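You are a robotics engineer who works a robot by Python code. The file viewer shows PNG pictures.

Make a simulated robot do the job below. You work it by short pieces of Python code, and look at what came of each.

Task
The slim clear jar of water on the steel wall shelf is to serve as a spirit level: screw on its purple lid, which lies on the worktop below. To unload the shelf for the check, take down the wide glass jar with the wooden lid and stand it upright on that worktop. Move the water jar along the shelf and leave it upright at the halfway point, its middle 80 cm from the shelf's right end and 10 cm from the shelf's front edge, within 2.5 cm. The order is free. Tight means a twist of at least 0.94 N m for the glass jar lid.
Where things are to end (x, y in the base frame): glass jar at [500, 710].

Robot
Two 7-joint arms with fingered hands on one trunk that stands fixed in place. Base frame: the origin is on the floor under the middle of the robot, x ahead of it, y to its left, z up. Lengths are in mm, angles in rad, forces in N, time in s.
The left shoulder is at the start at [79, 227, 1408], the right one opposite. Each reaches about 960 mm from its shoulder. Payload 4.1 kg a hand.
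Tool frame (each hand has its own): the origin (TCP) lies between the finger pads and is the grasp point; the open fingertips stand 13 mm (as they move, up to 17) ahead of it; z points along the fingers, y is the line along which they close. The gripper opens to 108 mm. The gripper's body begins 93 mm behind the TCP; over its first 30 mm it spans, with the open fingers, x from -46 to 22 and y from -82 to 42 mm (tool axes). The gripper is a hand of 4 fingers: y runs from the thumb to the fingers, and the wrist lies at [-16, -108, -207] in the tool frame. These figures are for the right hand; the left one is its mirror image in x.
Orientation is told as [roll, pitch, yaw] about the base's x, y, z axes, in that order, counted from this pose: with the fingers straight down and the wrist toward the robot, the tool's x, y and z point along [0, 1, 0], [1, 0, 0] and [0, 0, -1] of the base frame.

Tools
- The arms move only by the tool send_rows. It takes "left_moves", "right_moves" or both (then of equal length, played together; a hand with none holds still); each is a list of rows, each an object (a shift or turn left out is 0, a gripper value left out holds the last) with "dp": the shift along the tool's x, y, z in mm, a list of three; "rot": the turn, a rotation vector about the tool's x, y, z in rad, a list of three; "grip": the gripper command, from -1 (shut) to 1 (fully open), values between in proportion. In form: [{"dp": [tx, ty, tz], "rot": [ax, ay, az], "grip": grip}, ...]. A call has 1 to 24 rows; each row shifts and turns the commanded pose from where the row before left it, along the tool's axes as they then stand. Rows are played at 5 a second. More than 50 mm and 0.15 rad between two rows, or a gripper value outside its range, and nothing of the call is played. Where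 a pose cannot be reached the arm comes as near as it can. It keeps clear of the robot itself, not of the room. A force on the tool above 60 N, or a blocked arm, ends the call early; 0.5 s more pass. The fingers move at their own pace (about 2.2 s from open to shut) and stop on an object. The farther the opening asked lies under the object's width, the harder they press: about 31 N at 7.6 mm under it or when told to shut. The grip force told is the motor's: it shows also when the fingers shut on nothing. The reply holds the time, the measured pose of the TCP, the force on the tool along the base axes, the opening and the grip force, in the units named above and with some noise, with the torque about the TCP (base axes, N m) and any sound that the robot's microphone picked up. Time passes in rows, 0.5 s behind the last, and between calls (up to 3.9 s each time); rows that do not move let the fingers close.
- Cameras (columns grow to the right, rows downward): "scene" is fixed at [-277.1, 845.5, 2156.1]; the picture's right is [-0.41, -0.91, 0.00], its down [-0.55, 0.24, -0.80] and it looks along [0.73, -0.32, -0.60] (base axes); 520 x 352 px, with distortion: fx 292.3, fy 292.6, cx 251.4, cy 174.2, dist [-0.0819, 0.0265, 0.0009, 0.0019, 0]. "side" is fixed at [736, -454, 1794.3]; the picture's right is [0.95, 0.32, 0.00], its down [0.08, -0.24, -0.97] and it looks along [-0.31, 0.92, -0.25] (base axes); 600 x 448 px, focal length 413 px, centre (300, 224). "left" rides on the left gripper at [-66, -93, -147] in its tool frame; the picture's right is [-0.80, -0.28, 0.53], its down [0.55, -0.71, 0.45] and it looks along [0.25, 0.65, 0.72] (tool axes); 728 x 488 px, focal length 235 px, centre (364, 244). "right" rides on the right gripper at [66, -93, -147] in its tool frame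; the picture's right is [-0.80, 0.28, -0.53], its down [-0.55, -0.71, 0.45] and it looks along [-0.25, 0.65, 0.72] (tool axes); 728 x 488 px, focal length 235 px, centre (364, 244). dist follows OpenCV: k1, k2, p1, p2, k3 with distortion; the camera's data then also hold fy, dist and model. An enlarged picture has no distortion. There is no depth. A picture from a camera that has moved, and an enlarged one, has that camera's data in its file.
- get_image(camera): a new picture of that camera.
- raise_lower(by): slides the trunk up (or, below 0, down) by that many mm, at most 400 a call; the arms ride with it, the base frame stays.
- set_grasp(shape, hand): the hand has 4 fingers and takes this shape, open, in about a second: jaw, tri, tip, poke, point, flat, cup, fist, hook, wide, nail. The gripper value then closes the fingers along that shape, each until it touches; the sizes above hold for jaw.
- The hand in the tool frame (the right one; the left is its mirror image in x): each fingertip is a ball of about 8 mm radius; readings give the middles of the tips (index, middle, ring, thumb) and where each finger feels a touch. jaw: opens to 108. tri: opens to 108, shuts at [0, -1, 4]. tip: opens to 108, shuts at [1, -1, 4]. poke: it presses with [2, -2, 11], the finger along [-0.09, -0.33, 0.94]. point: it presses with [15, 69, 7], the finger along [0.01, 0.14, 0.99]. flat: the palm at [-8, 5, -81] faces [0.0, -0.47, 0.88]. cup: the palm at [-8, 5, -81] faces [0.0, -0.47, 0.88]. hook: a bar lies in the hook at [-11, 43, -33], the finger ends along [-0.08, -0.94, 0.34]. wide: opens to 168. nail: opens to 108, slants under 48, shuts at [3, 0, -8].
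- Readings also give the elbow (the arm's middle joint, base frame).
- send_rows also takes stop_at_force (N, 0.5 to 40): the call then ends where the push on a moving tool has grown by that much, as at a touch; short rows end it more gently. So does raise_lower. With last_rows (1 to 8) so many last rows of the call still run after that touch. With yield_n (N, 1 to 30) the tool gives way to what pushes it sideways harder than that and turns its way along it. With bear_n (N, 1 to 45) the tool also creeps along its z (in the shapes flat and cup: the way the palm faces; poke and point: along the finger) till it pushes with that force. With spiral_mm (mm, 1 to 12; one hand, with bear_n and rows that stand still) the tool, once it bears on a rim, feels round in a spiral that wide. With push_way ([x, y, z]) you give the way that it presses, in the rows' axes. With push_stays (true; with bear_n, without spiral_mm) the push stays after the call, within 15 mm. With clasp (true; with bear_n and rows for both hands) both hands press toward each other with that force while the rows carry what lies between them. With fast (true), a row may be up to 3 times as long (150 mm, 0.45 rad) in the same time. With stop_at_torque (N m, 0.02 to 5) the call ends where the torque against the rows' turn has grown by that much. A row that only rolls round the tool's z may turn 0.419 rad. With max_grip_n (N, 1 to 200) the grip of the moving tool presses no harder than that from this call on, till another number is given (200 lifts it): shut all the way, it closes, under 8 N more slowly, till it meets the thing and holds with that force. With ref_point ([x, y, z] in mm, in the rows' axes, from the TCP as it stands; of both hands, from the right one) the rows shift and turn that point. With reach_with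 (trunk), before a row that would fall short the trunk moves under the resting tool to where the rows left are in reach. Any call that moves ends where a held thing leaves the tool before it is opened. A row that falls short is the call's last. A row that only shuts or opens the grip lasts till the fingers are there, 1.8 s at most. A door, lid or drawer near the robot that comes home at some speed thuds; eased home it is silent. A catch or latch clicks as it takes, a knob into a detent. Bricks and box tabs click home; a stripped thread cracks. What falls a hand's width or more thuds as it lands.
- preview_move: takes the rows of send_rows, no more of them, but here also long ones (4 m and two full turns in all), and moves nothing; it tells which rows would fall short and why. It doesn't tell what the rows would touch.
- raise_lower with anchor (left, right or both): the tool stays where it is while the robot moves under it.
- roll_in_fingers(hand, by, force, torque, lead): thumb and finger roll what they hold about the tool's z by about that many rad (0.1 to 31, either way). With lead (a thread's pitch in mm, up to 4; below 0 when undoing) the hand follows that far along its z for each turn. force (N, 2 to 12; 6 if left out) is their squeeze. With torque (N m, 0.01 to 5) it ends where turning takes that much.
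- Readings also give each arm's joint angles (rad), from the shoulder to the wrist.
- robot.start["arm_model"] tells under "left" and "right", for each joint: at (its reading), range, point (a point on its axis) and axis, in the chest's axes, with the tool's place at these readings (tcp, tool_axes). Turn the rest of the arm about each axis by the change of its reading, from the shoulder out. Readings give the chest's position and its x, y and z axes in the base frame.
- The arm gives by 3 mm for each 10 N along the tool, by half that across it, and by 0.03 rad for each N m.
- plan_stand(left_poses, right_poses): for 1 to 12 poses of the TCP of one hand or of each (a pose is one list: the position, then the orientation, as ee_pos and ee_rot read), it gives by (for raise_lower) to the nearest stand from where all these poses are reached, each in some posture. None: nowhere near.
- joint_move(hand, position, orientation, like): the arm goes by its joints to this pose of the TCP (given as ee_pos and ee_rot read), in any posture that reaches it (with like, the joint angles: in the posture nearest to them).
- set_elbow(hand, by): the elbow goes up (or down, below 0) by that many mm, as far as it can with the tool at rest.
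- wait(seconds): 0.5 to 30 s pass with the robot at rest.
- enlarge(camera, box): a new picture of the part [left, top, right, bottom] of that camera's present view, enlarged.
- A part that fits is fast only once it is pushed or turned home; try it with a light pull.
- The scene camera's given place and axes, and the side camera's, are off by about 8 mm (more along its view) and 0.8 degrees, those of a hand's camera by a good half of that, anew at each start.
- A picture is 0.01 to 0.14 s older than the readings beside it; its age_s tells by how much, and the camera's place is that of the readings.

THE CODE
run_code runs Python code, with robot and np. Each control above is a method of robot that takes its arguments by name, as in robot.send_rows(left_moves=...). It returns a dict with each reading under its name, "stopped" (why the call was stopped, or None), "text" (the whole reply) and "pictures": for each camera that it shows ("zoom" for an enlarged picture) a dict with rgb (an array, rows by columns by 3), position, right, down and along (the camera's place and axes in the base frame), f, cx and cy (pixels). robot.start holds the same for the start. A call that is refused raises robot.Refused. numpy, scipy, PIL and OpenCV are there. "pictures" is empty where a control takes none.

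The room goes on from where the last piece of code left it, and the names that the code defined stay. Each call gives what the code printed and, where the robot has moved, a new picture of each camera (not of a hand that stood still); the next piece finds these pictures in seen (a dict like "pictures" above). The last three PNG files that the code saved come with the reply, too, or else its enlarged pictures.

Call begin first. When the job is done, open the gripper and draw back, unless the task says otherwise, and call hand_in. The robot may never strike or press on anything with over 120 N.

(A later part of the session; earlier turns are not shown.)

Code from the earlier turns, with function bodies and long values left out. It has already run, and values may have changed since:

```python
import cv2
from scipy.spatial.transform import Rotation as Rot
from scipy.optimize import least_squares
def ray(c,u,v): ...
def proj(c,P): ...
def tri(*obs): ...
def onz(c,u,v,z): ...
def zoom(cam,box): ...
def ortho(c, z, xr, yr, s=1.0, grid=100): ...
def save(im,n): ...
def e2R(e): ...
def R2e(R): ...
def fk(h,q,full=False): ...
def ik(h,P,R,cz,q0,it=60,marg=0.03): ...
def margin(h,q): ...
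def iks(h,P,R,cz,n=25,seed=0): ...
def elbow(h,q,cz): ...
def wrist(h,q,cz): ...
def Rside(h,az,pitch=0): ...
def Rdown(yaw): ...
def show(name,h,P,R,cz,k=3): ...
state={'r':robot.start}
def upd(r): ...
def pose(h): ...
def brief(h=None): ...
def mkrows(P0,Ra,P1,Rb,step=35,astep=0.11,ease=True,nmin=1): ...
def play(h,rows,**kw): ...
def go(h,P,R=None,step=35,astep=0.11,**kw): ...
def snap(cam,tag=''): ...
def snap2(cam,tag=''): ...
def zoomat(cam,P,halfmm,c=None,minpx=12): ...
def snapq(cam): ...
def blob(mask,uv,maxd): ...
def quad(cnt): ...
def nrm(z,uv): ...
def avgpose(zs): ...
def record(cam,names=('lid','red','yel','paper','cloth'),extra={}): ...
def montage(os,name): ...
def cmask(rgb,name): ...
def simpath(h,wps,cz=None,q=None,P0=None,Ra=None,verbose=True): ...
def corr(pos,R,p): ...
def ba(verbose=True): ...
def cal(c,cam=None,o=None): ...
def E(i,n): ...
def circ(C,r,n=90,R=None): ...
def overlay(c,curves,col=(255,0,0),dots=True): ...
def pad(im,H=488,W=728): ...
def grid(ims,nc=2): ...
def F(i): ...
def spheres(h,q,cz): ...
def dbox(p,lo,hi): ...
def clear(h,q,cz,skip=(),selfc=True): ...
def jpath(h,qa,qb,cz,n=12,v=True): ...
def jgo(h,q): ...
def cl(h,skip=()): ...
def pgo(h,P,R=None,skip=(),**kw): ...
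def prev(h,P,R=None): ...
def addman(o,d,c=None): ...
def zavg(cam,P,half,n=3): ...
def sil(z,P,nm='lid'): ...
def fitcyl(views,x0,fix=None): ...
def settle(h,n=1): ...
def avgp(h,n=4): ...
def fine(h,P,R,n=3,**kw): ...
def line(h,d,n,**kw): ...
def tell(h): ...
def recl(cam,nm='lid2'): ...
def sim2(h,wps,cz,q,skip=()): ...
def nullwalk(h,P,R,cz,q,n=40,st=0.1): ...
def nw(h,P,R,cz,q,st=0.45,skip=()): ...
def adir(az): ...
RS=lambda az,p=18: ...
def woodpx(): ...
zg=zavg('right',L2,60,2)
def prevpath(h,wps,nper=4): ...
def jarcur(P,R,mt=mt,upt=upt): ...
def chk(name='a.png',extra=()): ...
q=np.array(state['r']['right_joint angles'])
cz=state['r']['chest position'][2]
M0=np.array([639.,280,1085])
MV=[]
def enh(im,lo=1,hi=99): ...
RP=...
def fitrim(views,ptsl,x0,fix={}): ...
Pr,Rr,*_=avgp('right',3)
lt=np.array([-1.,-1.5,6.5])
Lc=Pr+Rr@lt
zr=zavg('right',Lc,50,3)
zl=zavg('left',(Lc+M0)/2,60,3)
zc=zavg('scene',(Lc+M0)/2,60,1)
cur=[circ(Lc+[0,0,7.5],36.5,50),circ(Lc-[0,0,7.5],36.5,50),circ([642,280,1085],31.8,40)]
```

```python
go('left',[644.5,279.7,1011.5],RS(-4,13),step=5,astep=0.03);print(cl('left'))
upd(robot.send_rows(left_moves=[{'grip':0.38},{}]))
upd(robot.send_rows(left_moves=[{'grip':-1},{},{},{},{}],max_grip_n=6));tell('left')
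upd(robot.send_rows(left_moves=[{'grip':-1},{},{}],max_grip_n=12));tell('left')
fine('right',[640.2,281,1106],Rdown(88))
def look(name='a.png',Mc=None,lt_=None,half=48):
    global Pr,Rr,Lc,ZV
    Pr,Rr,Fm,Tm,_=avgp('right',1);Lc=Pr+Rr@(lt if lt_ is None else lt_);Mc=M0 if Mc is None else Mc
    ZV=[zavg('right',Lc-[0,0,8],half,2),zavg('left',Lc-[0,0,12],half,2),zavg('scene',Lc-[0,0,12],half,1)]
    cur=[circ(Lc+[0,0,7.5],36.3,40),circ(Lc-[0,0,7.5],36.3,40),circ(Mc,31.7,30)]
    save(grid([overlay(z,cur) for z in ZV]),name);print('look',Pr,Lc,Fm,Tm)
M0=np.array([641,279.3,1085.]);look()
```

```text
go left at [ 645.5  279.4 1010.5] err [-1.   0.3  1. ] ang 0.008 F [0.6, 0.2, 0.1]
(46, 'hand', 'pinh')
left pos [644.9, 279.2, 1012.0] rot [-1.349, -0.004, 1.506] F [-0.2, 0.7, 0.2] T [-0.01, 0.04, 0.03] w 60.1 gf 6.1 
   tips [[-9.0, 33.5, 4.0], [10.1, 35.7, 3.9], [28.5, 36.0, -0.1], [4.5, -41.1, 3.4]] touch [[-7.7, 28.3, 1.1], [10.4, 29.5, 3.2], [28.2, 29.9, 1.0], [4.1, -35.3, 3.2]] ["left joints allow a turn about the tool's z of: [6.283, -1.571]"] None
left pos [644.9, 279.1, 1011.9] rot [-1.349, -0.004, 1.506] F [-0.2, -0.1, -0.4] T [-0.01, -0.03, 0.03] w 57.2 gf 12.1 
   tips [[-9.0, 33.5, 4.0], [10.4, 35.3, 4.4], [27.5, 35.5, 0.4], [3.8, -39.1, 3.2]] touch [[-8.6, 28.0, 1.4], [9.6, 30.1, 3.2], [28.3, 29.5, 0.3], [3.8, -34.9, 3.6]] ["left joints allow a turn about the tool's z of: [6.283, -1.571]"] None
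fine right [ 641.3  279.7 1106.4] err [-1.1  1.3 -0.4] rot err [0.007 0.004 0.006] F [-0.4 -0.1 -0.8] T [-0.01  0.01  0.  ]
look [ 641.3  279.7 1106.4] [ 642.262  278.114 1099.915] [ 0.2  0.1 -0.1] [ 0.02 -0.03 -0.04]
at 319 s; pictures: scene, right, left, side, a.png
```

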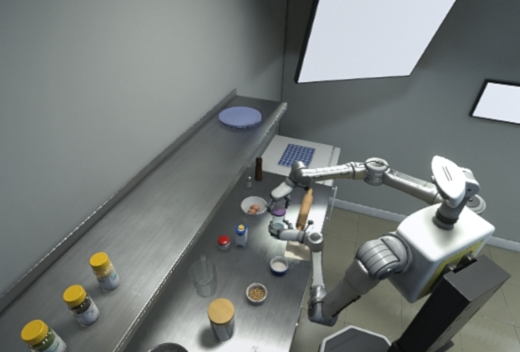

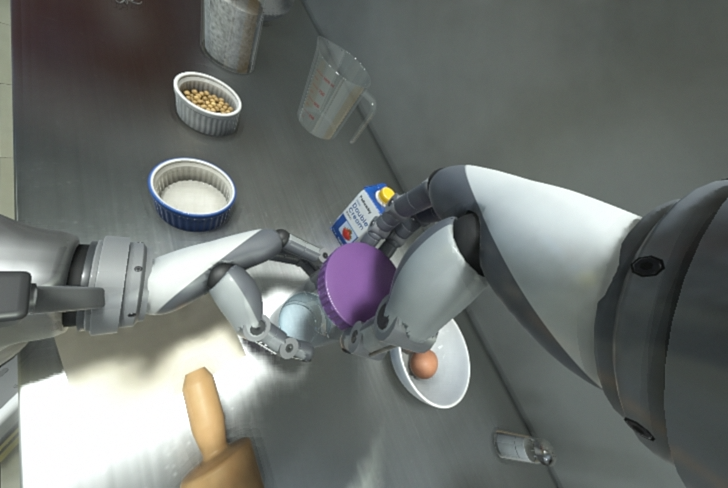

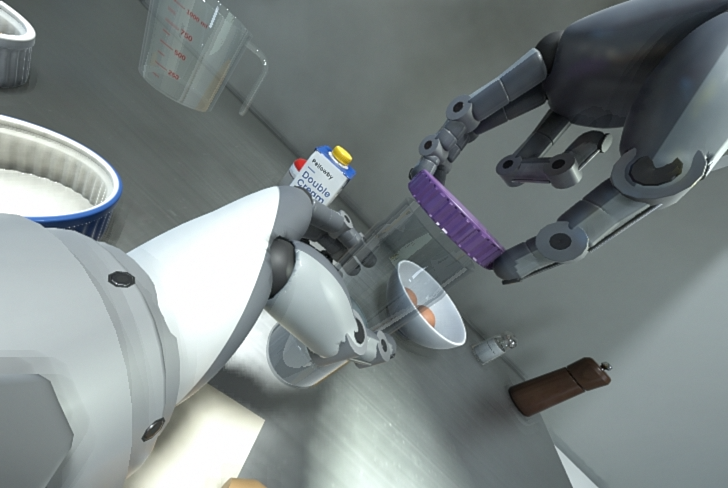

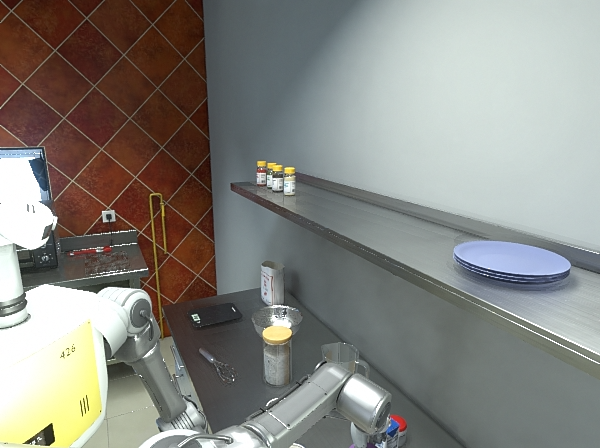

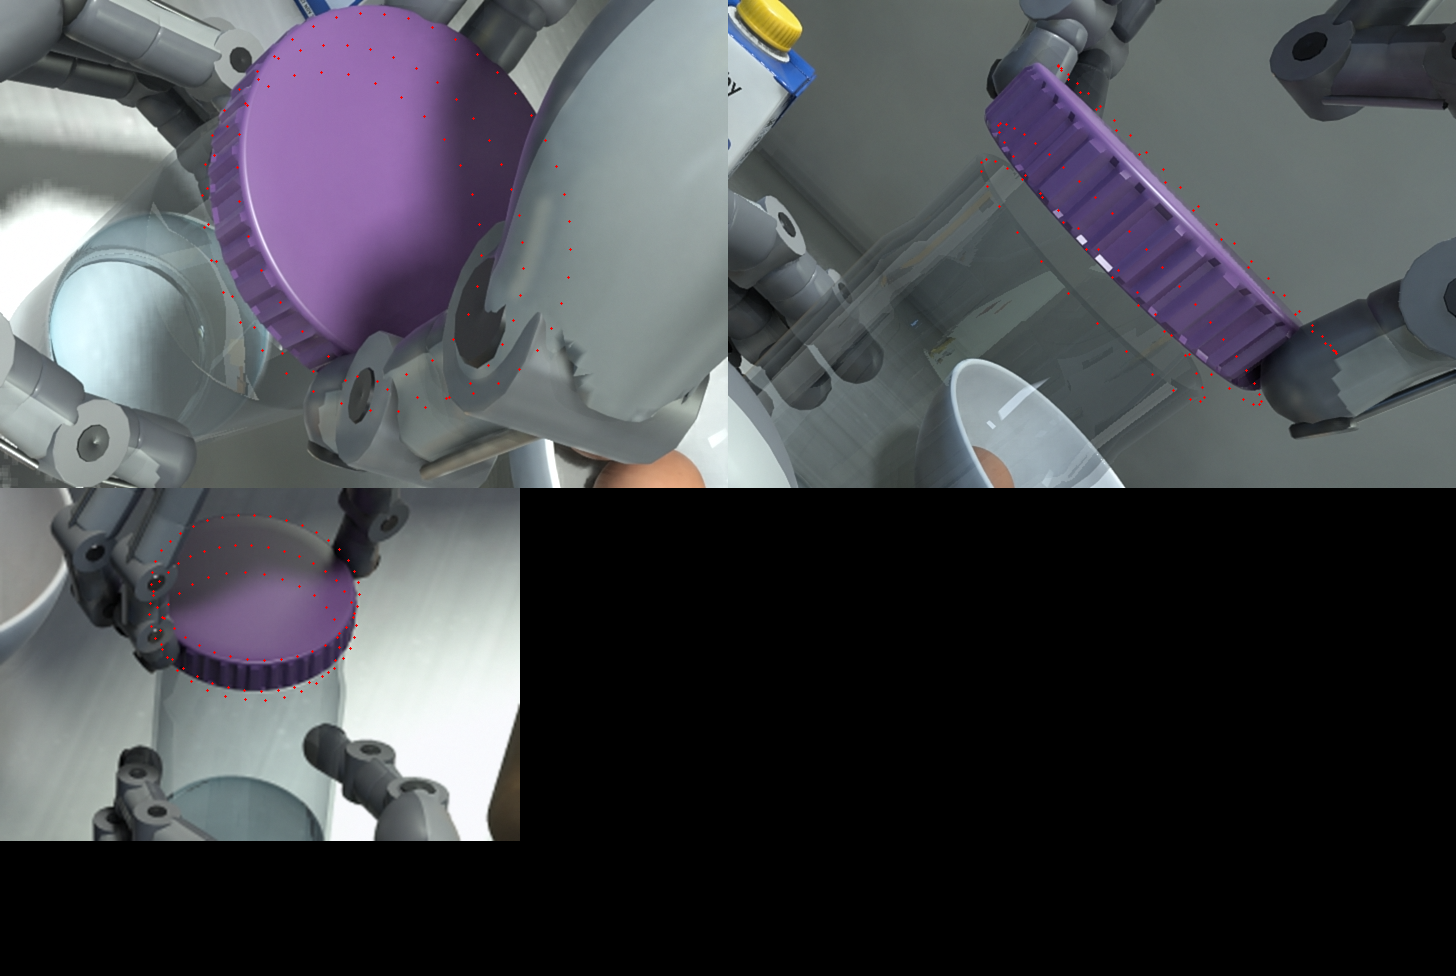

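```python
def big(z,s=1.6,g=0.8):
    im=cv2.resize(np.ascontiguousarray(z['rgb']),None,fx=s,fy=s,interpolation=cv2.INTER_CUBIC);return im
def clahe(im):
    lab=cv2.cvtColor(np.ascontiguousarray(im),cv2.COLOR_RGB2LAB);lab[...,0]=cv2.createCLAHE(3.0,(4,4)).apply(lab[...,0]);return cv2.cvtColor(lab,cv2.COLOR_LAB2RGB)
def up2(z):
    z=dict(z);z['rgb']=cv2.resize(np.ascontiguousarray(z['rgb']),None,fx=2,fy=2,interpolation=cv2.INTER_CUBIC)
    for k in('f','cx','cy'): z[k]=z[k]*2
    return z
U=[up2(z) for z in ZV]
save(clahe(U[0]['rgb']),'a.png');save(clahe(U[1]['rgb']),'b.png');save(clahe(U[2]['rgb']),'c.png')
```

```text
at 319 s; pictures: a.png, b.png, c.png
```

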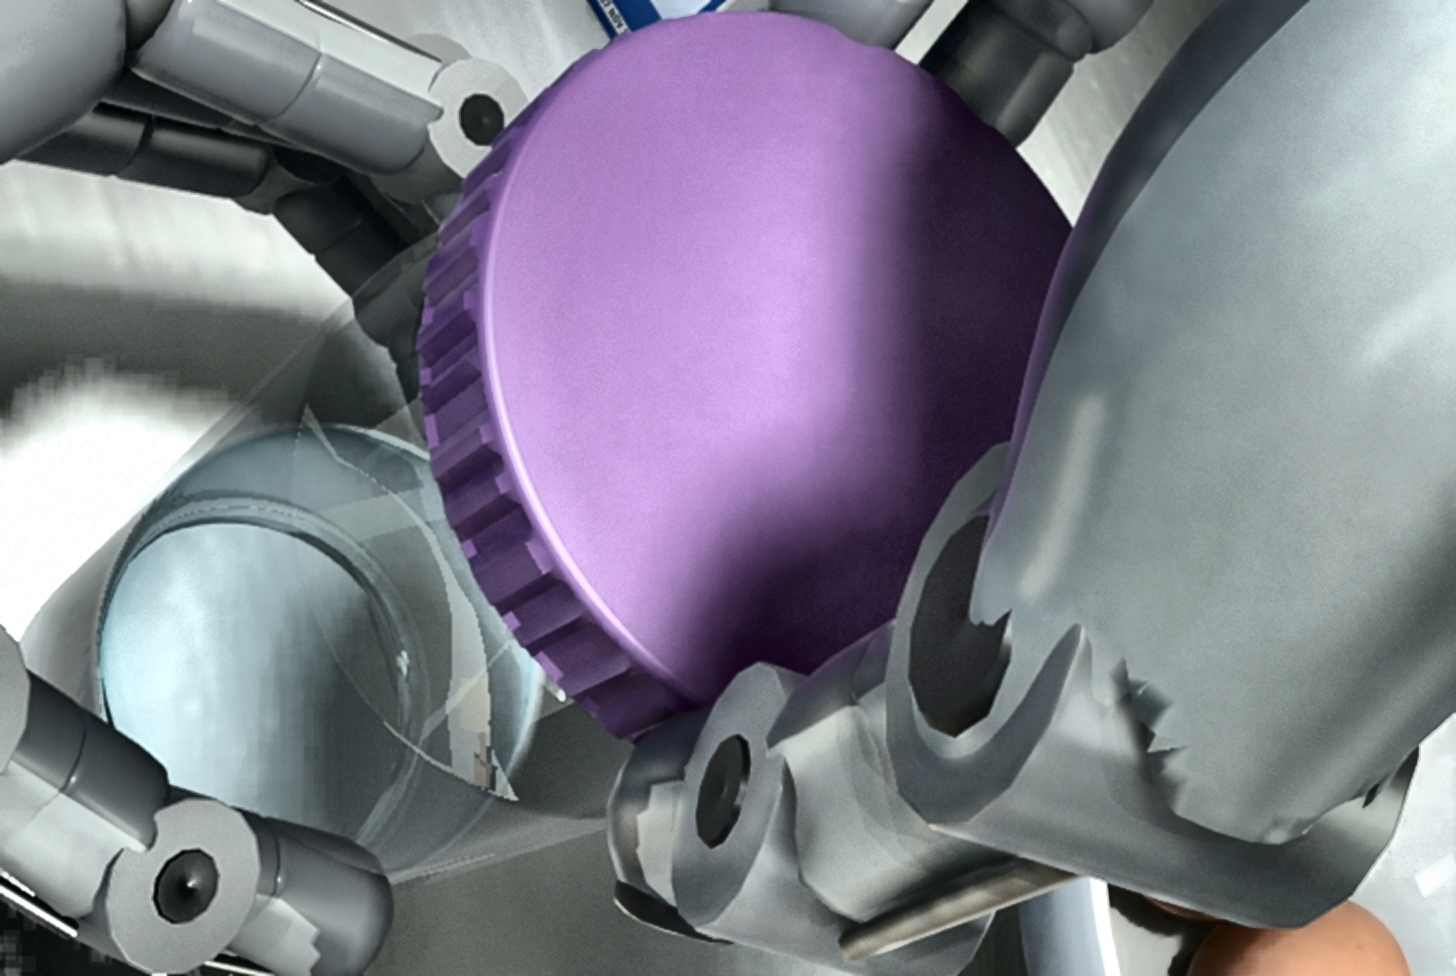

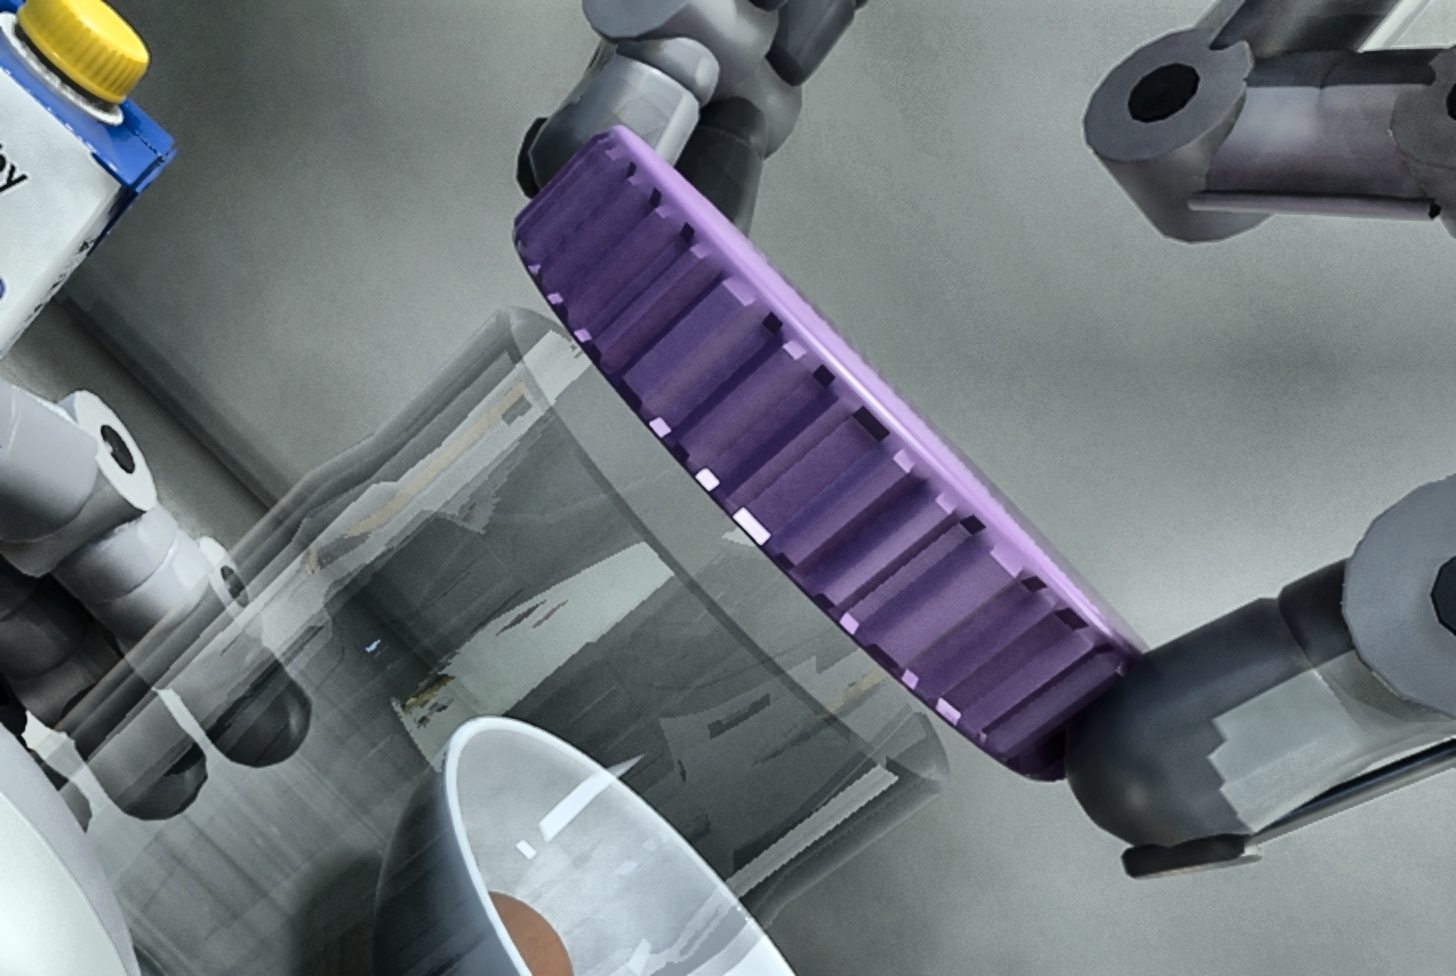

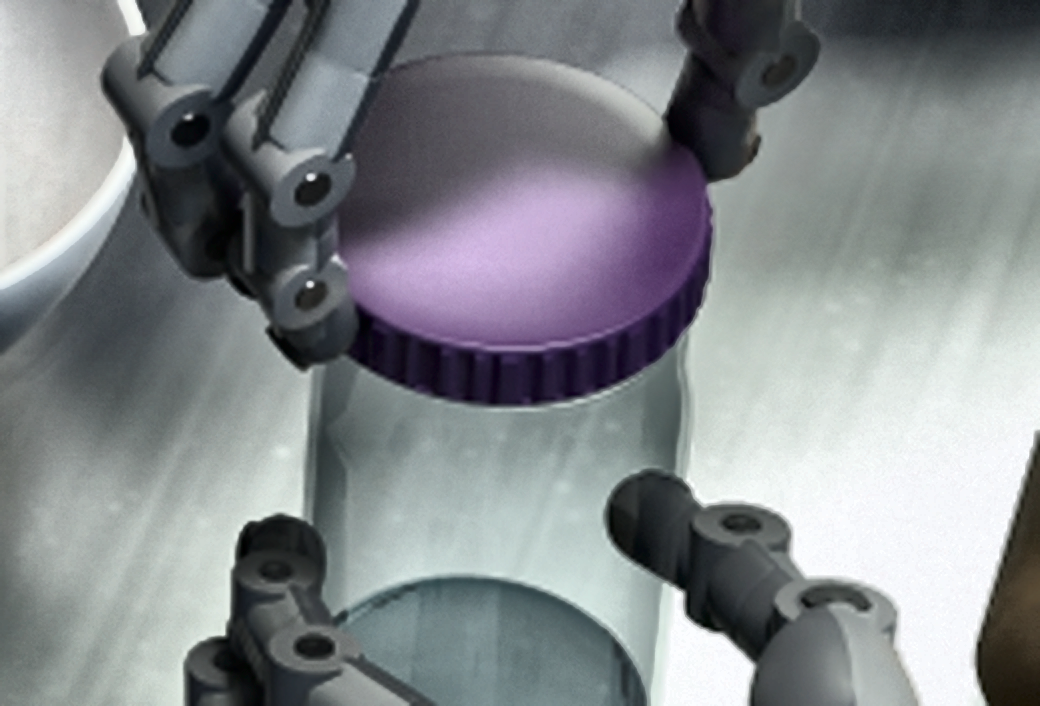

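```python
D={0:dict(body=[(60,590),(150,503),(250,400),(330,325),(400,885),(520,848),(600,822)],top=[(750,10),(650,27),(830,30),(1020,155),(1070,228)],bot=[(418,340),(428,450),(470,565),(530,657),(600,725)],rim=[(556,699)]),
 1:dict(rim=[(500,312),(515,307),(550,316),(503,350),(540,415),(600,497),(680,582),(760,660),(840,730),(900,775),(935,788),(948,770),(940,738)],bot=[(513,232),(522,262),(552,312),(600,372),(660,440),(740,527),(830,618),(920,697),(1000,760),(1050,780)],top=[(618,126),(1145,650)],body=[(200,577),(120,655),(290,487)]),
 2:dict(body=[(308,420),(305,500),(692,410),(675,560),(665,680)],top=[(500,54),(420,64),(600,76),(708,200),(500,350),(600,335),(400,330)],bot=[(510,406),(600,392),(420,392),(680,335),(711,270)])}
def dcirc(z,C,r,M,p):
    uv=proj(z,circ(C,r,361,M));a=uv[:-1];b=uv[1:];t=np.clip(((p-a)*(b-a)).sum(1)/((b-a)**2).sum(1),0,1);q=a+(b-a)*t[:,None];dd=np.linalg.norm(q-p,axis=1);i=dd.argmin()
    sg=1 if cv2.pointPolygonTest(uv.astype(np.float32),(float(p[0]),float(p[1])),False)<0 else -1
    return sg*dd[i]*((C-z['position'])@z['along'])/z['f']
def f(x,D=D,U=U):
    J=x[:3];L=x[3:6];M=cv2.Rodrigues(np.r_[x[6:8],0]/100)[0];rr,rb,rt,rbo=x[8:12];r=[]
    for k,d in D.items():
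        z=dict(U[k]);z['position']=z['position']+x[12+3*k:15+3*k]
        for p in d.get('rim',[]): r.append(dcirc(z,J,rr,None,np.array(p))/0.25)
        for p in d.get('top',[]): r.append(dcirc(z,L+M[:,2]*7.0,rt,M,np.array(p))/0.3)
        for p in d.get('bot',[]): r.append(dcirc(z,L-M[:,2]*7.2,rb,M,np.array(p))/0.3)
        for p in d.get('body',[]):
            o,v=ray(z,*p);n=np.cross(v,[0,0,1]);n/=np.linalg.norm(n);r.append((abs((J-o)@n)-rbo)/0.3)
    r+=list(x[12:]/1.5)+[(rr-31.6)/0.5,(rb-36)/0.7,(rt-35)/0.7,(rbo-33.5)/0.5]
    return np.array(r)
x0=np.r_[641,279.3,1085,Lc,0,0,31.6,36,35,33.5,np.zeros(9)]
s=least_squares(f,x0,loss='soft_l1',diff_step=None);x=s.x;C=np.linalg.inv(s.jac.T@s.jac)
A=np.zeros((3,len(x)));A[:,3:6]=np.eye(3);A[:,:3]=-np.eye(3)
print('jar',x[:3],'lid',x[3:6],'lid-jar',x[3:6]-x[:3],'sd',np.sqrt(np.diag(A@C@A.T)),'tilt',x[6:8]/100,'radii',x[8:12],'cam',x[12:],'rms',np.sqrt(np.mean(s.fun**2)))
print('lid in tool',Rr.T@(x[3:6]-Pr),R2e(Rr))
```

```text
jar [ 639.445  279.246 1086.126] lid [ 642.216  280.976 1099.285] lid-jar [ 2.771  1.73  13.16 ] sd [0.428 0.357 0.316] tilt [-0.025  0.002] radii [31.893 36.634 36.563 33.275] cam [-0.841 -0.669  0.714  1.32  -0.332  0.297 -0.262  1.196 -1.198] rms 1.4852761137125188
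lid in tool [-0.835  1.362  7.109] [-0.004  0.007  1.53 ]
at 319 s; pictures: none, as the robot has not moved
```

```python
def tocam(zsrc,zdst):
    s=zdst['f']/zsrc['f'];A=np.array([[s,0,zdst['cx']-s*zsrc['cx']],[0,s,zdst['cy']-s*zsrc['cy']]])
    return cv2.warpAffine(np.ascontiguousarray(zsrc['rgb']),A,(zdst['rgb'].shape[1],zdst['rgb'].shape[0]),flags=cv2.INTER_CUBIC)
a=tocam(zg,U[0]);b=U[0]['rgb']
ea=cv2.Canny(cv2.GaussianBlur(clahe(a),(7,7),0),30,70);im=b.copy();im[ea>0]=(0,255,0)
save(im[:900,300:1200],'a.png')
M=cv2.Rodrigues(np.r_[x[6:8],0]/100)[0];z=dict(U[1]);z['position']=z['position']+x[15:18]
save(overlay(z,[circ(x[:3],x[8],120),circ(x[3:6]+M[:,2]*7,x[10],120,M),circ(x[3:6]-M[:,2]*7.2,x[9],120,M)],(255,255,0))[50:900,400:1250],'b.png')
```

```text
at 319 s; pictures: a.png, b.png
```

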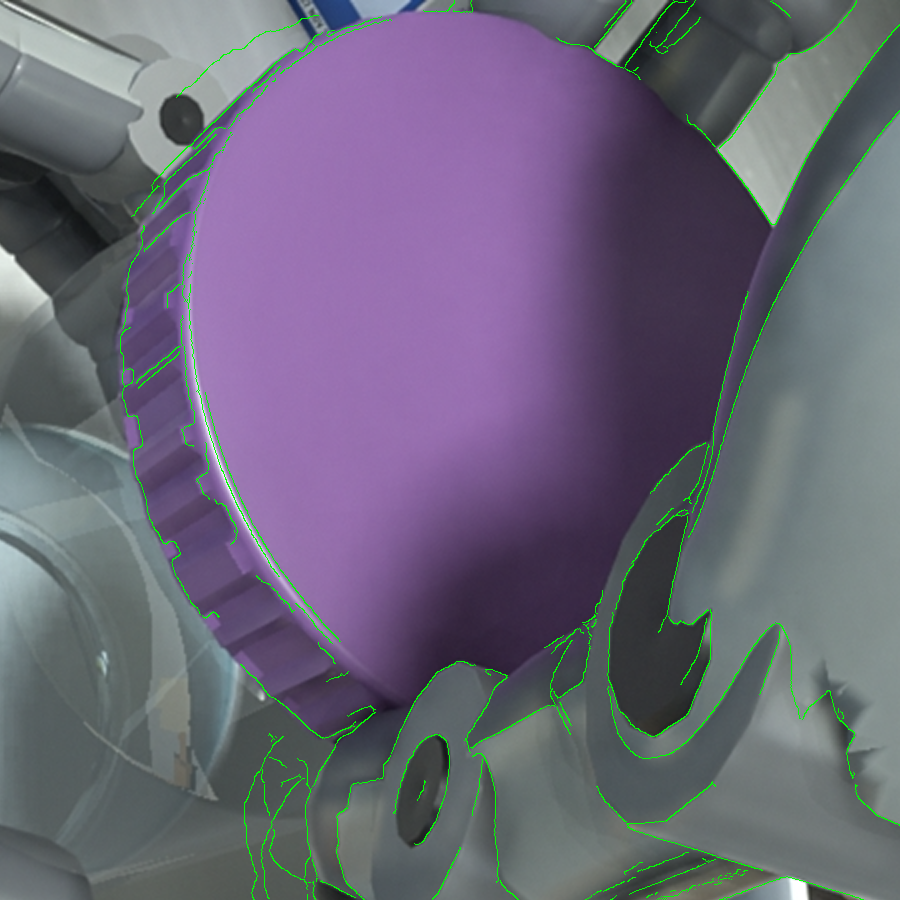

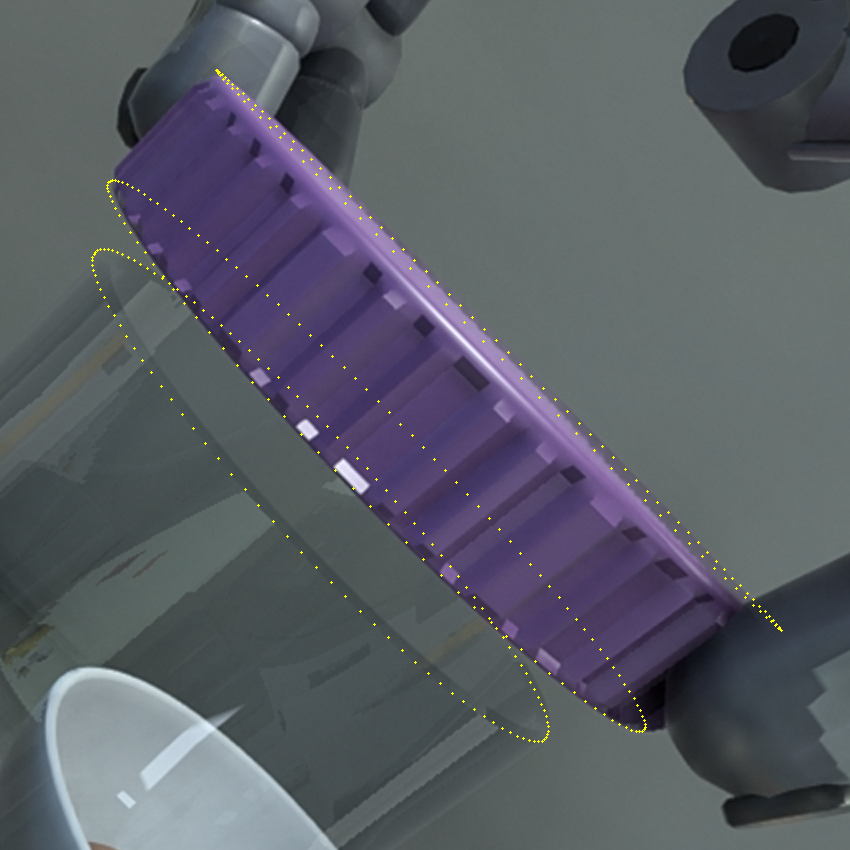

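```python
P,R,*_=avgp('right',2)
rv=Rot.from_matrix(R.T@Rdown(88)).as_rotvec()
upd(robot.send_rows(right_moves=[{'dp':(R.T@np.array([-2.0,0.2,-2])).tolist(),'rot':(rv*0.8).tolist()},{}]))
print(avgp('right',2)[0],state['r']['right_ee_rot'])
r=line('right',[0,0,-18],20,stop_at_force=2.0);tell('right');tell('left')
lt=np.array([-1.,-0.3,6.8]);M0=np.array([640,279.3,1085.5]);look()
```

```text
[ 639.6   280.85 1102.8 ] [0.001, -0.004, 1.538]
STOPPED stopped in row 16 (right hand): the force on the tool changed by as much as was asked; the commanded pose now lies on the row's line, as far along as the tool got
right pos [638.6, 280.5, 1093.3] rot [0.001, -0.004, 1.538] F [0.0, -0.1, 1.2] T [-0.05, 0.02, 0.02] w 66.2 gf 20.6 
   tips [[10.2, 40.6, 3.6], [-9.3, 40.1, 4.3], [-27.1, -3.8, -71.3], [-4.3, -44.5, 3.6]] touch [[9.0, 34.9, 3.5], [-8.8, 36.3, 4.4], None, [-2.5, -38.8, 3.5]] ["right joints allow a turn about the tool's z of: [1.92, -0.175]"] stopped in row 16 (right hand): the force on the tool changed by as much as was asked; the commanded pose now lies on the row's line, as far along as the tool got
left pos [645.1, 279.1, 1011.9] rot [-1.346, -0.004, 1.508] F [0.4, 0.2, -0.4] T [0.0, 0.04, -0.03] w 56.5 gf 11.4 
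   tips [[-7.5, 32.9, 4.0], [8.8, 35.5, 4.0], [27.5, 36.1, 0.4], [3.8, -39.1, 3.2]] touch [[-8.8, 28.6, 1.8], [9.6, 29.3, 2.8], [26.8, 30.2, 1.3], [4.2, -34.9, 2.9]] ["right joints allow a turn about the tool's z of: [1.92, -0.175]"] stopped in row 16 (right hand): the force on the tool changed by as much as was asked; the commanded pose now lies on the row's line, as far along as the tool got
look [ 638.6  280.4 1093.3] [ 639.584  280.095 1086.498] [0.4 0.  1. ] [-0.06 -0.02  0.05]
at 326 s; pictures: scene, right, side, a.png
```

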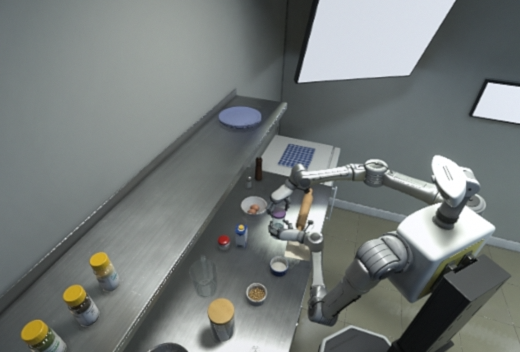

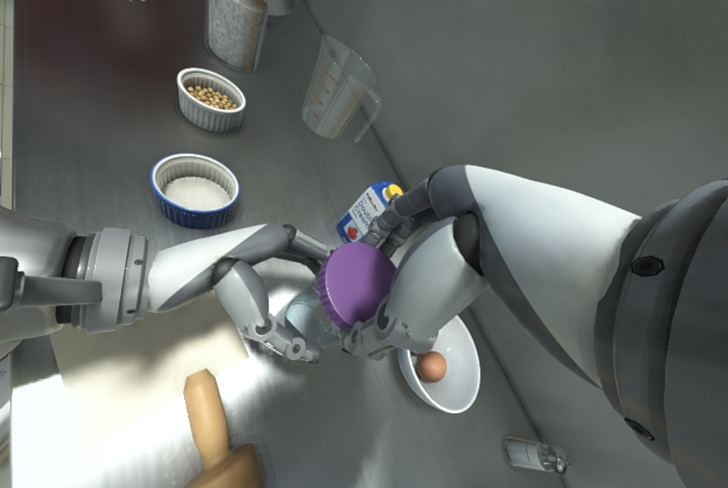

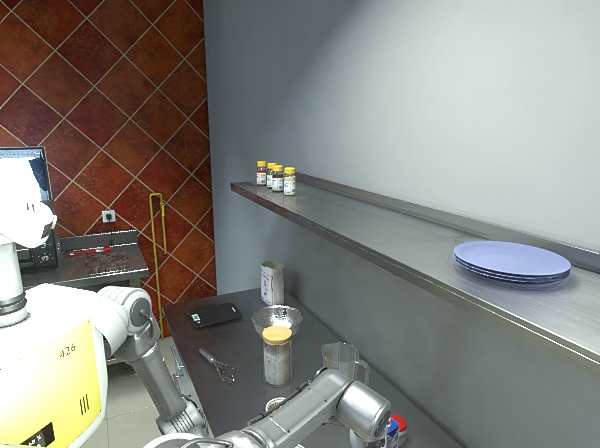

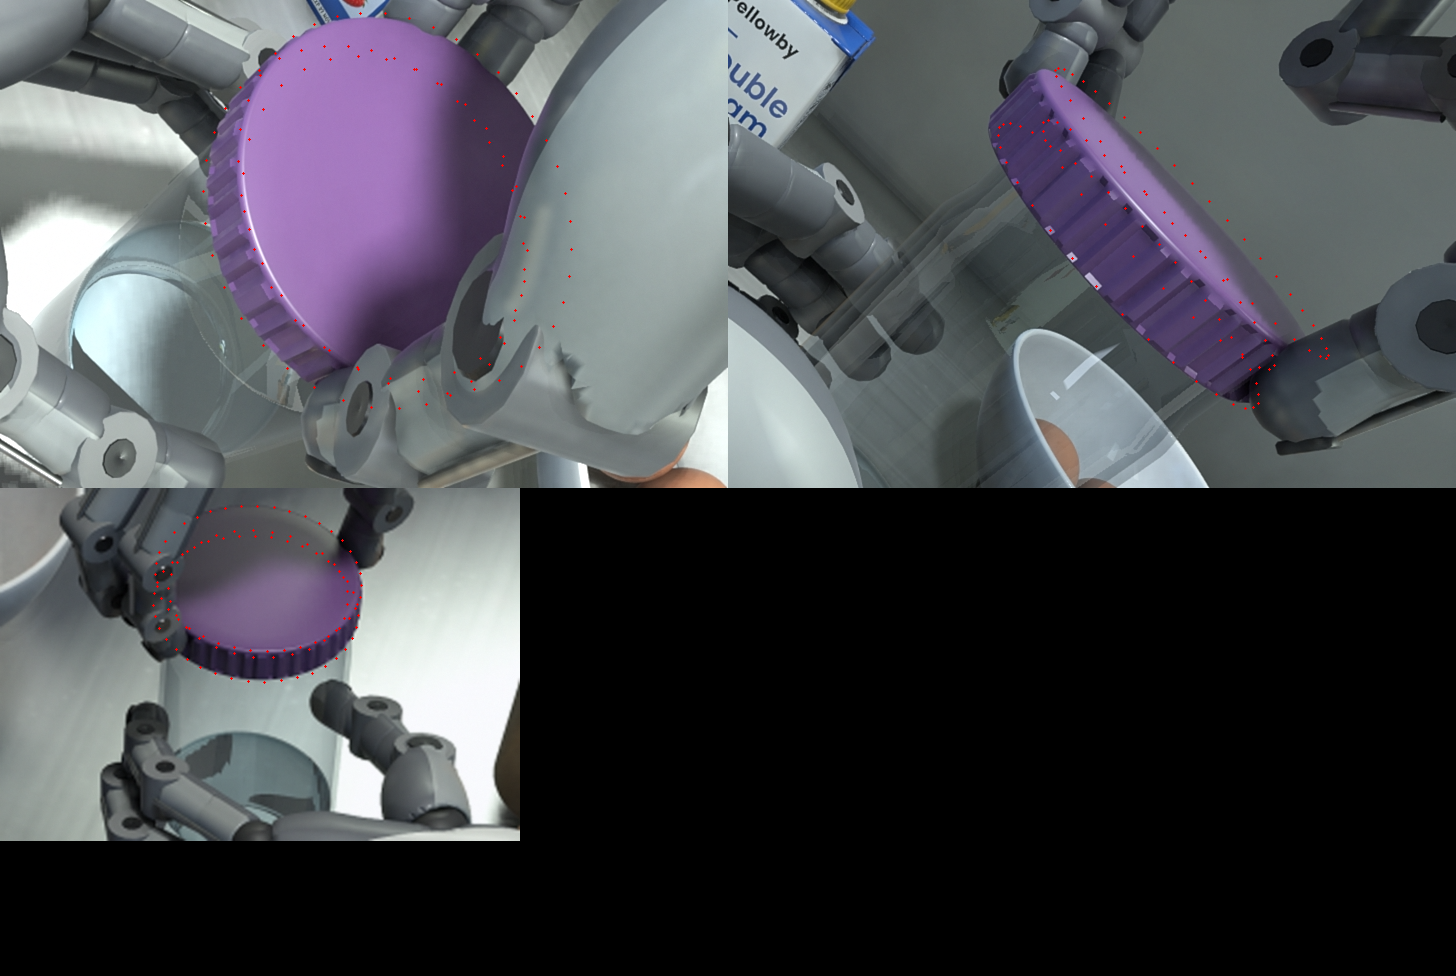

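```python
upd(robot.send_rows(left_moves=[{'grip':-1},{},{}],max_grip_n=200));tell('left')
print(robot.preview_move(right_moves=[{'rot':[0,0,0.1]}]*18)['text'])
def yaw(): return np.degrees(state['r']['right_ee_rot'][2])
def turn(a,tq,bear=5,st=0.1,ref=(-1,-0.5,0)):
    n=int(np.ceil(abs(a)/st));y0=yaw();kw=dict(bear_n=bear) if bear else {}
    r=upd(robot.send_rows(right_moves=[{'rot':[0,0,a/n]} for _ in range(n)],stop_at_torque=tq,ref_point=list(ref),**kw))
    print('turn %.1f -> %.1f'%(y0,yaw()),'pos',r['right_ee_pos'],'rot',r['right_ee_rot'][:2],'F',r['right_wrist_force'],'T',r['right_ft_torque'],'| L F',r['left_wrist_force'],'T',r['left_ft_torque'],'|',r['stopped'])
    known=('time','left','right','trunk','chest')
    ex=[l for l in r['text'].split('\n') if not l.startswith(known) and l!=r['stopped']]
    if ex: print('    ',ex)
    return r
for k in range(2):
    r=turn(0.45,0.4)
    if r['stopped']: break
look()
```

```text
left pos [645.1, 279.0, 1011.8] rot [-1.345, -0.004, 1.509] F [-0.4, -0.6, -0.2] T [-0.02, 0.03, 0.03] w 48.7 gf 30.7 
   tips [[-7.6, 31.8, 3.6], [8.8, 35.5, 4.0], [27.7, 35.6, -0.3], [4.2, -38.9, 2.3]] touch [[-7.9, 28.8, 2.1], [10.1, 29.8, 2.3], [26.7, 30.7, -0.2], [4.1, -33.8, 2.6]] ["left joints allow a turn about the tool's z of: [6.283, -1.571]"] None
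every row is in reach
right fingertips at the last pose, as now bent (base frame): [[680.0, 280.0, 1088.0], [676.0, 262.0, 1088.0], [628.0, 256.0, 1163.0], [595.0, 288.0, 1089.0]]
turn 88.1 -> 62.3 pos [638.2, 280.3, 1090.8] rot [0.004, 0.002] F [-0.3, -3.3, 4.4] T [-0.08, 0.03, 0.03] | L F [0.5, 1.5, -0.6] T [-0.07, 0.02, -0.07] | None
turn 62.3 -> 36.6 pos [638.6, 280.8, 1090.6] rot [0.005, -0.001] F [-1.1, -3.6, 5.0] T [-0.07, 0.02, 0.08] | L F [0.5, 3.4, -0.6] T [-0.03, 0.05, -0.1] | None
look [ 638.7  280.7 1090.6] [ 639.045  279.744 1083.796] [ 0.  -2.8  6.3] [-0.05  0.03  0.06]
at 330 s; pictures: scene, right, left, side, a.png
```

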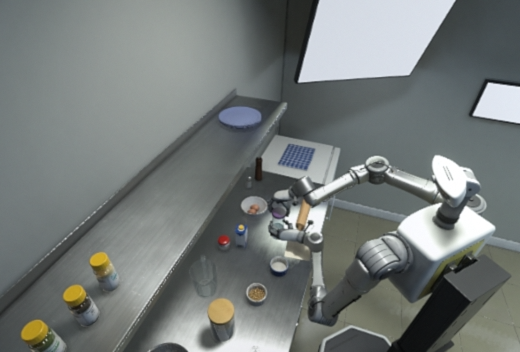

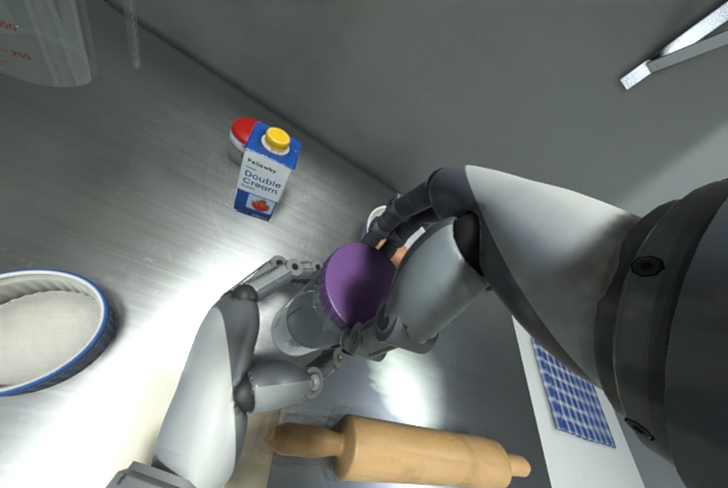

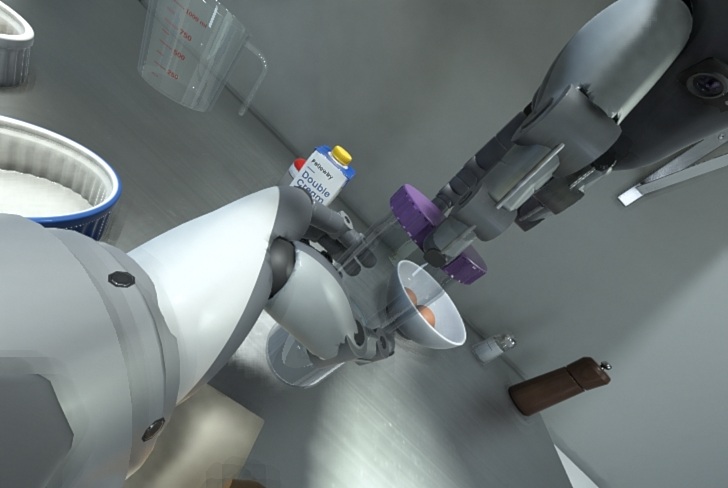

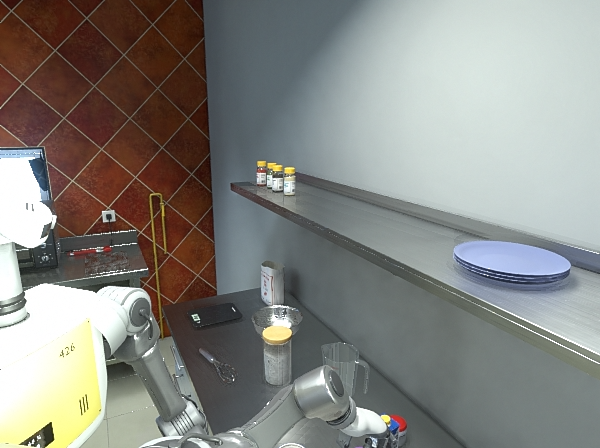

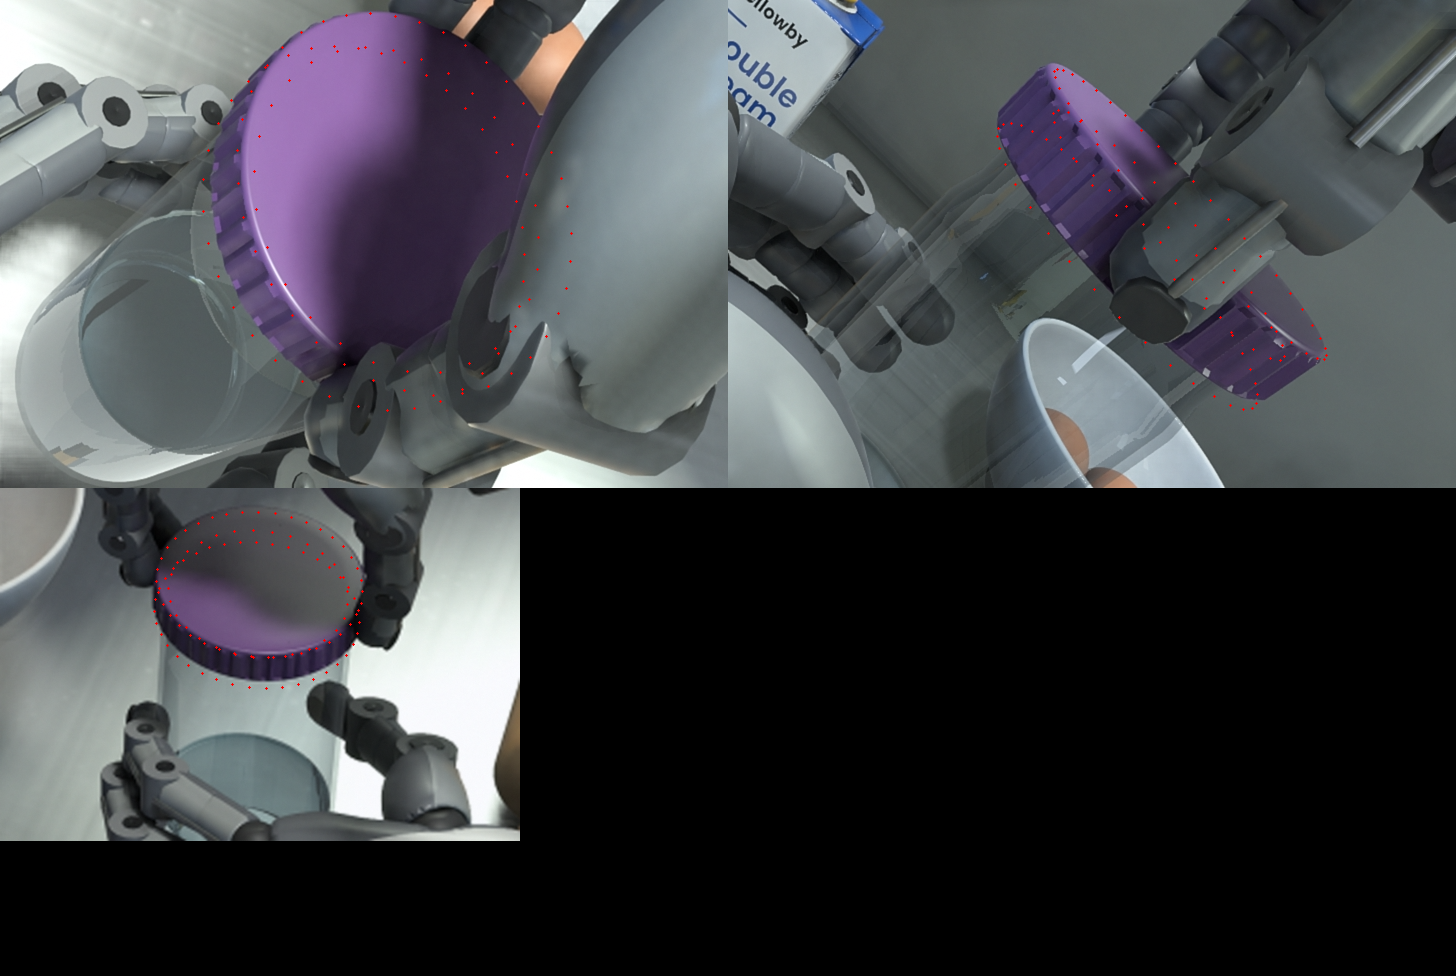

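```python
line('right',[0,-0.8,0],1);print(avgp('right',2)[2:4])
for k in range(2):
    r=turn(0.45,0.4,bear=4)
    if r['stopped']: break
tell('right');print(cl('right'),state['r']['right_joint angles'])
def lidpic():
    return cal(zoom('left',[350,160,530,320]),'left')
LP=[lidpic()];save(LP[-1]['rgb'],'a.png')
```

```text
(array([-1.35, -1.85,  6.  ]), array([-0.03,  0.03,  0.05]))
turn 36.6 -> 10.8 pos [640.1, 281.3, 1091.2] rot [0.008, 0.0] F [-1.1, -3.2, 3.7] T [-0.03, 0.03, 0.06] | L F [1.2, 2.7, -0.5] T [-0.04, 0.02, -0.09] | None
turn 10.8 -> -15.1 pos [641.4, 280.5, 1090.1] rot [0.001, -0.001] F [-1.3, -1.4, 3.1] T [-0.01, -0.01, 0.1] | L F [1.0, 1.4, -0.1] T [0.04, 0.07, -0.07] | None
right pos [641.4, 280.5, 1090.1] rot [0.001, -0.001, -0.263] F [-1.3, -1.4, 3.1] T [-0.01, -0.01, 0.1] w 65.7 gf 19.7 
   tips [[9.2, 38.8, 3.7], [-8.6, 39.6, 4.3], [-27.1, -3.8, -71.3], [-5.0, -44.8, 3.7]] touch [[8.5, 35.1, 4.3], [-8.4, 34.9, 4.1], None, [-3.5, -38.8, 2.6]] ["right joints allow a turn about the tool's z of: [0.175, -2.094]"] None
(131, 'hand', 'egg') [1.599, -0.185, -1.497, 1.0, 0.944, -1.485, 1.855]
at 335 s; pictures: scene, right, side, a.png
```

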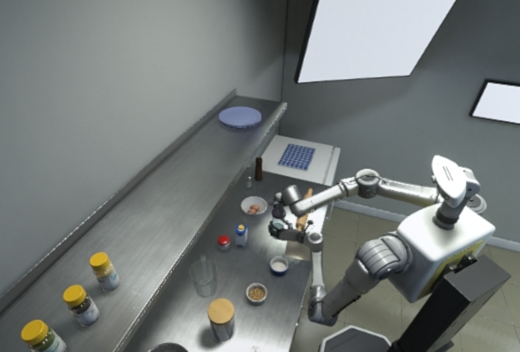

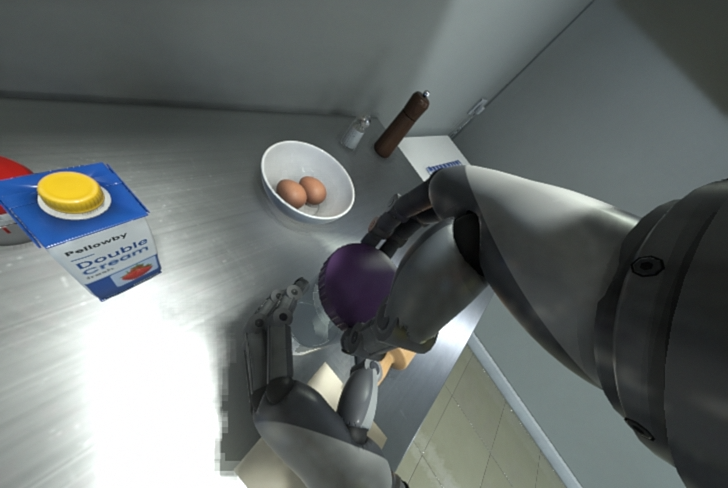

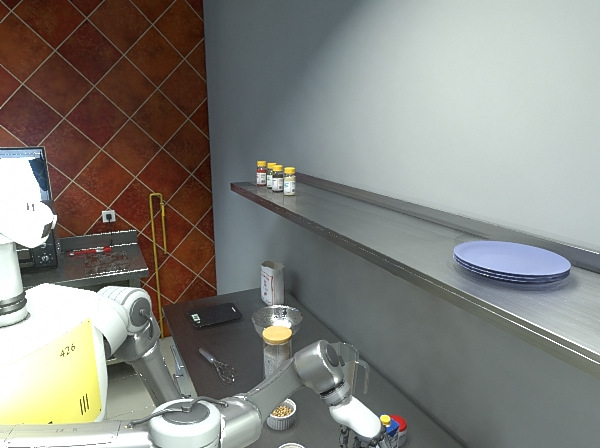

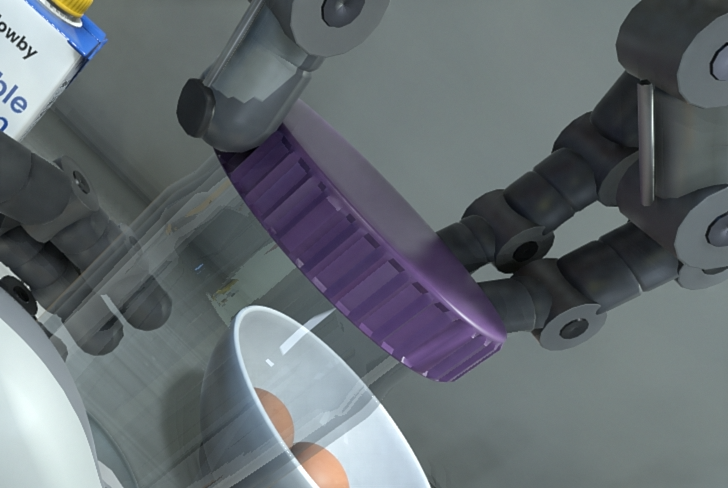

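```python
LC=np.array([640.3,279.6]);TOT=[103]
def regrip(y,z,gn=20):
    upd(robot.send_rows(right_moves=[{'grip':0.42},{}]));upd(robot.send_rows(right_moves=[{'grip':0.72},{}]))
    assert state['r']['right_gripper_width']>86
    R=Rdown(y);P=np.r_[LC,z]-R@np.array([-1.,-1,0])
    go('right',P,R,astep=0.13)
    P0,Ra,*_=avgp('right',2)
    if np.linalg.norm(P-P0)>1.2: line('right',(P-P0)*0.7,1)
    LP.append(lidpic())
    upd(robot.send_rows(right_moves=[{'grip':0.46},{}]))
    upd(robot.send_rows(right_moves=[{'grip':-1},{},{},{}],max_grip_n=gn));tell('right')
def stroke(tq=0.4,yend=-15):
    y0=yaw()
    while yaw()>yend+3:
        r=turn(min(0.6,np.radians(yaw()-yend)),tq,bear=4)
        if r['stopped']: break
    TOT.append(y0-yaw());print('total',sum(TOT));return r
regrip(88,1089.5)
r=stroke()
LP.append(lidpic());save(grid([LP[-2]['rgb'],LP[-1]['rgb']]),'a.png')
```

```text
go right at [ 639.8  280.2 1089. ] err [-0.5  0.4  0.5] ang 0.011 F [0.3, 0.1, 0.2]
right pos [640.1, 279.9, 1089.0] rot [-0.001, -0.005, 1.541] F [0.7, -0.3, -0.1] T [-0.02, 0.01, 0.0] w 66.1 gf 20.1 
   tips [[9.6, 39.4, 3.6], [-9.3, 37.5, 4.3], [-26.6, -7.3, -67.2], [-4.9, -44.4, 3.2]] touch [[9.2, 35.0, 4.4], [-7.1, 34.4, 3.5], None, [-3.0, -39.1, 2.5]] ["right joints allow a turn about the tool's z of: [1.92, -0.175]"] None
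turn 88.3 -> 53.6 pos [641.7, 280.3, 1088.3] rot [-0.001, -0.01] F [0.6, -2.8, 4.4] T [0.06, 0.0, 0.11] | L F [0.6, 2.8, 0.2] T [-0.14, 0.04, -0.07] | None
turn 53.6 -> 19.3 pos [641.4, 280.3, 1088.2] rot [0.002, -0.009] F [0.2, -4.2, 2.5] T [0.04, -0.1, 0.06] | L F [1.2, 3.5, -0.1] T [-0.23, 0.02, -0.16] | None
turn 19.3 -> -15.0 pos [641.7, 279.9, 1087.8] rot [0.004, -0.011] F [-1.1, -6.1, 3.1] T [-0.03, -0.09, 0.05] | L F [2.8, 6.0, 0.7] T [-0.28, 0.07, -0.14] | None
total 206.24699468257432
at 351 s; pictures: scene, right, side, a.png
```

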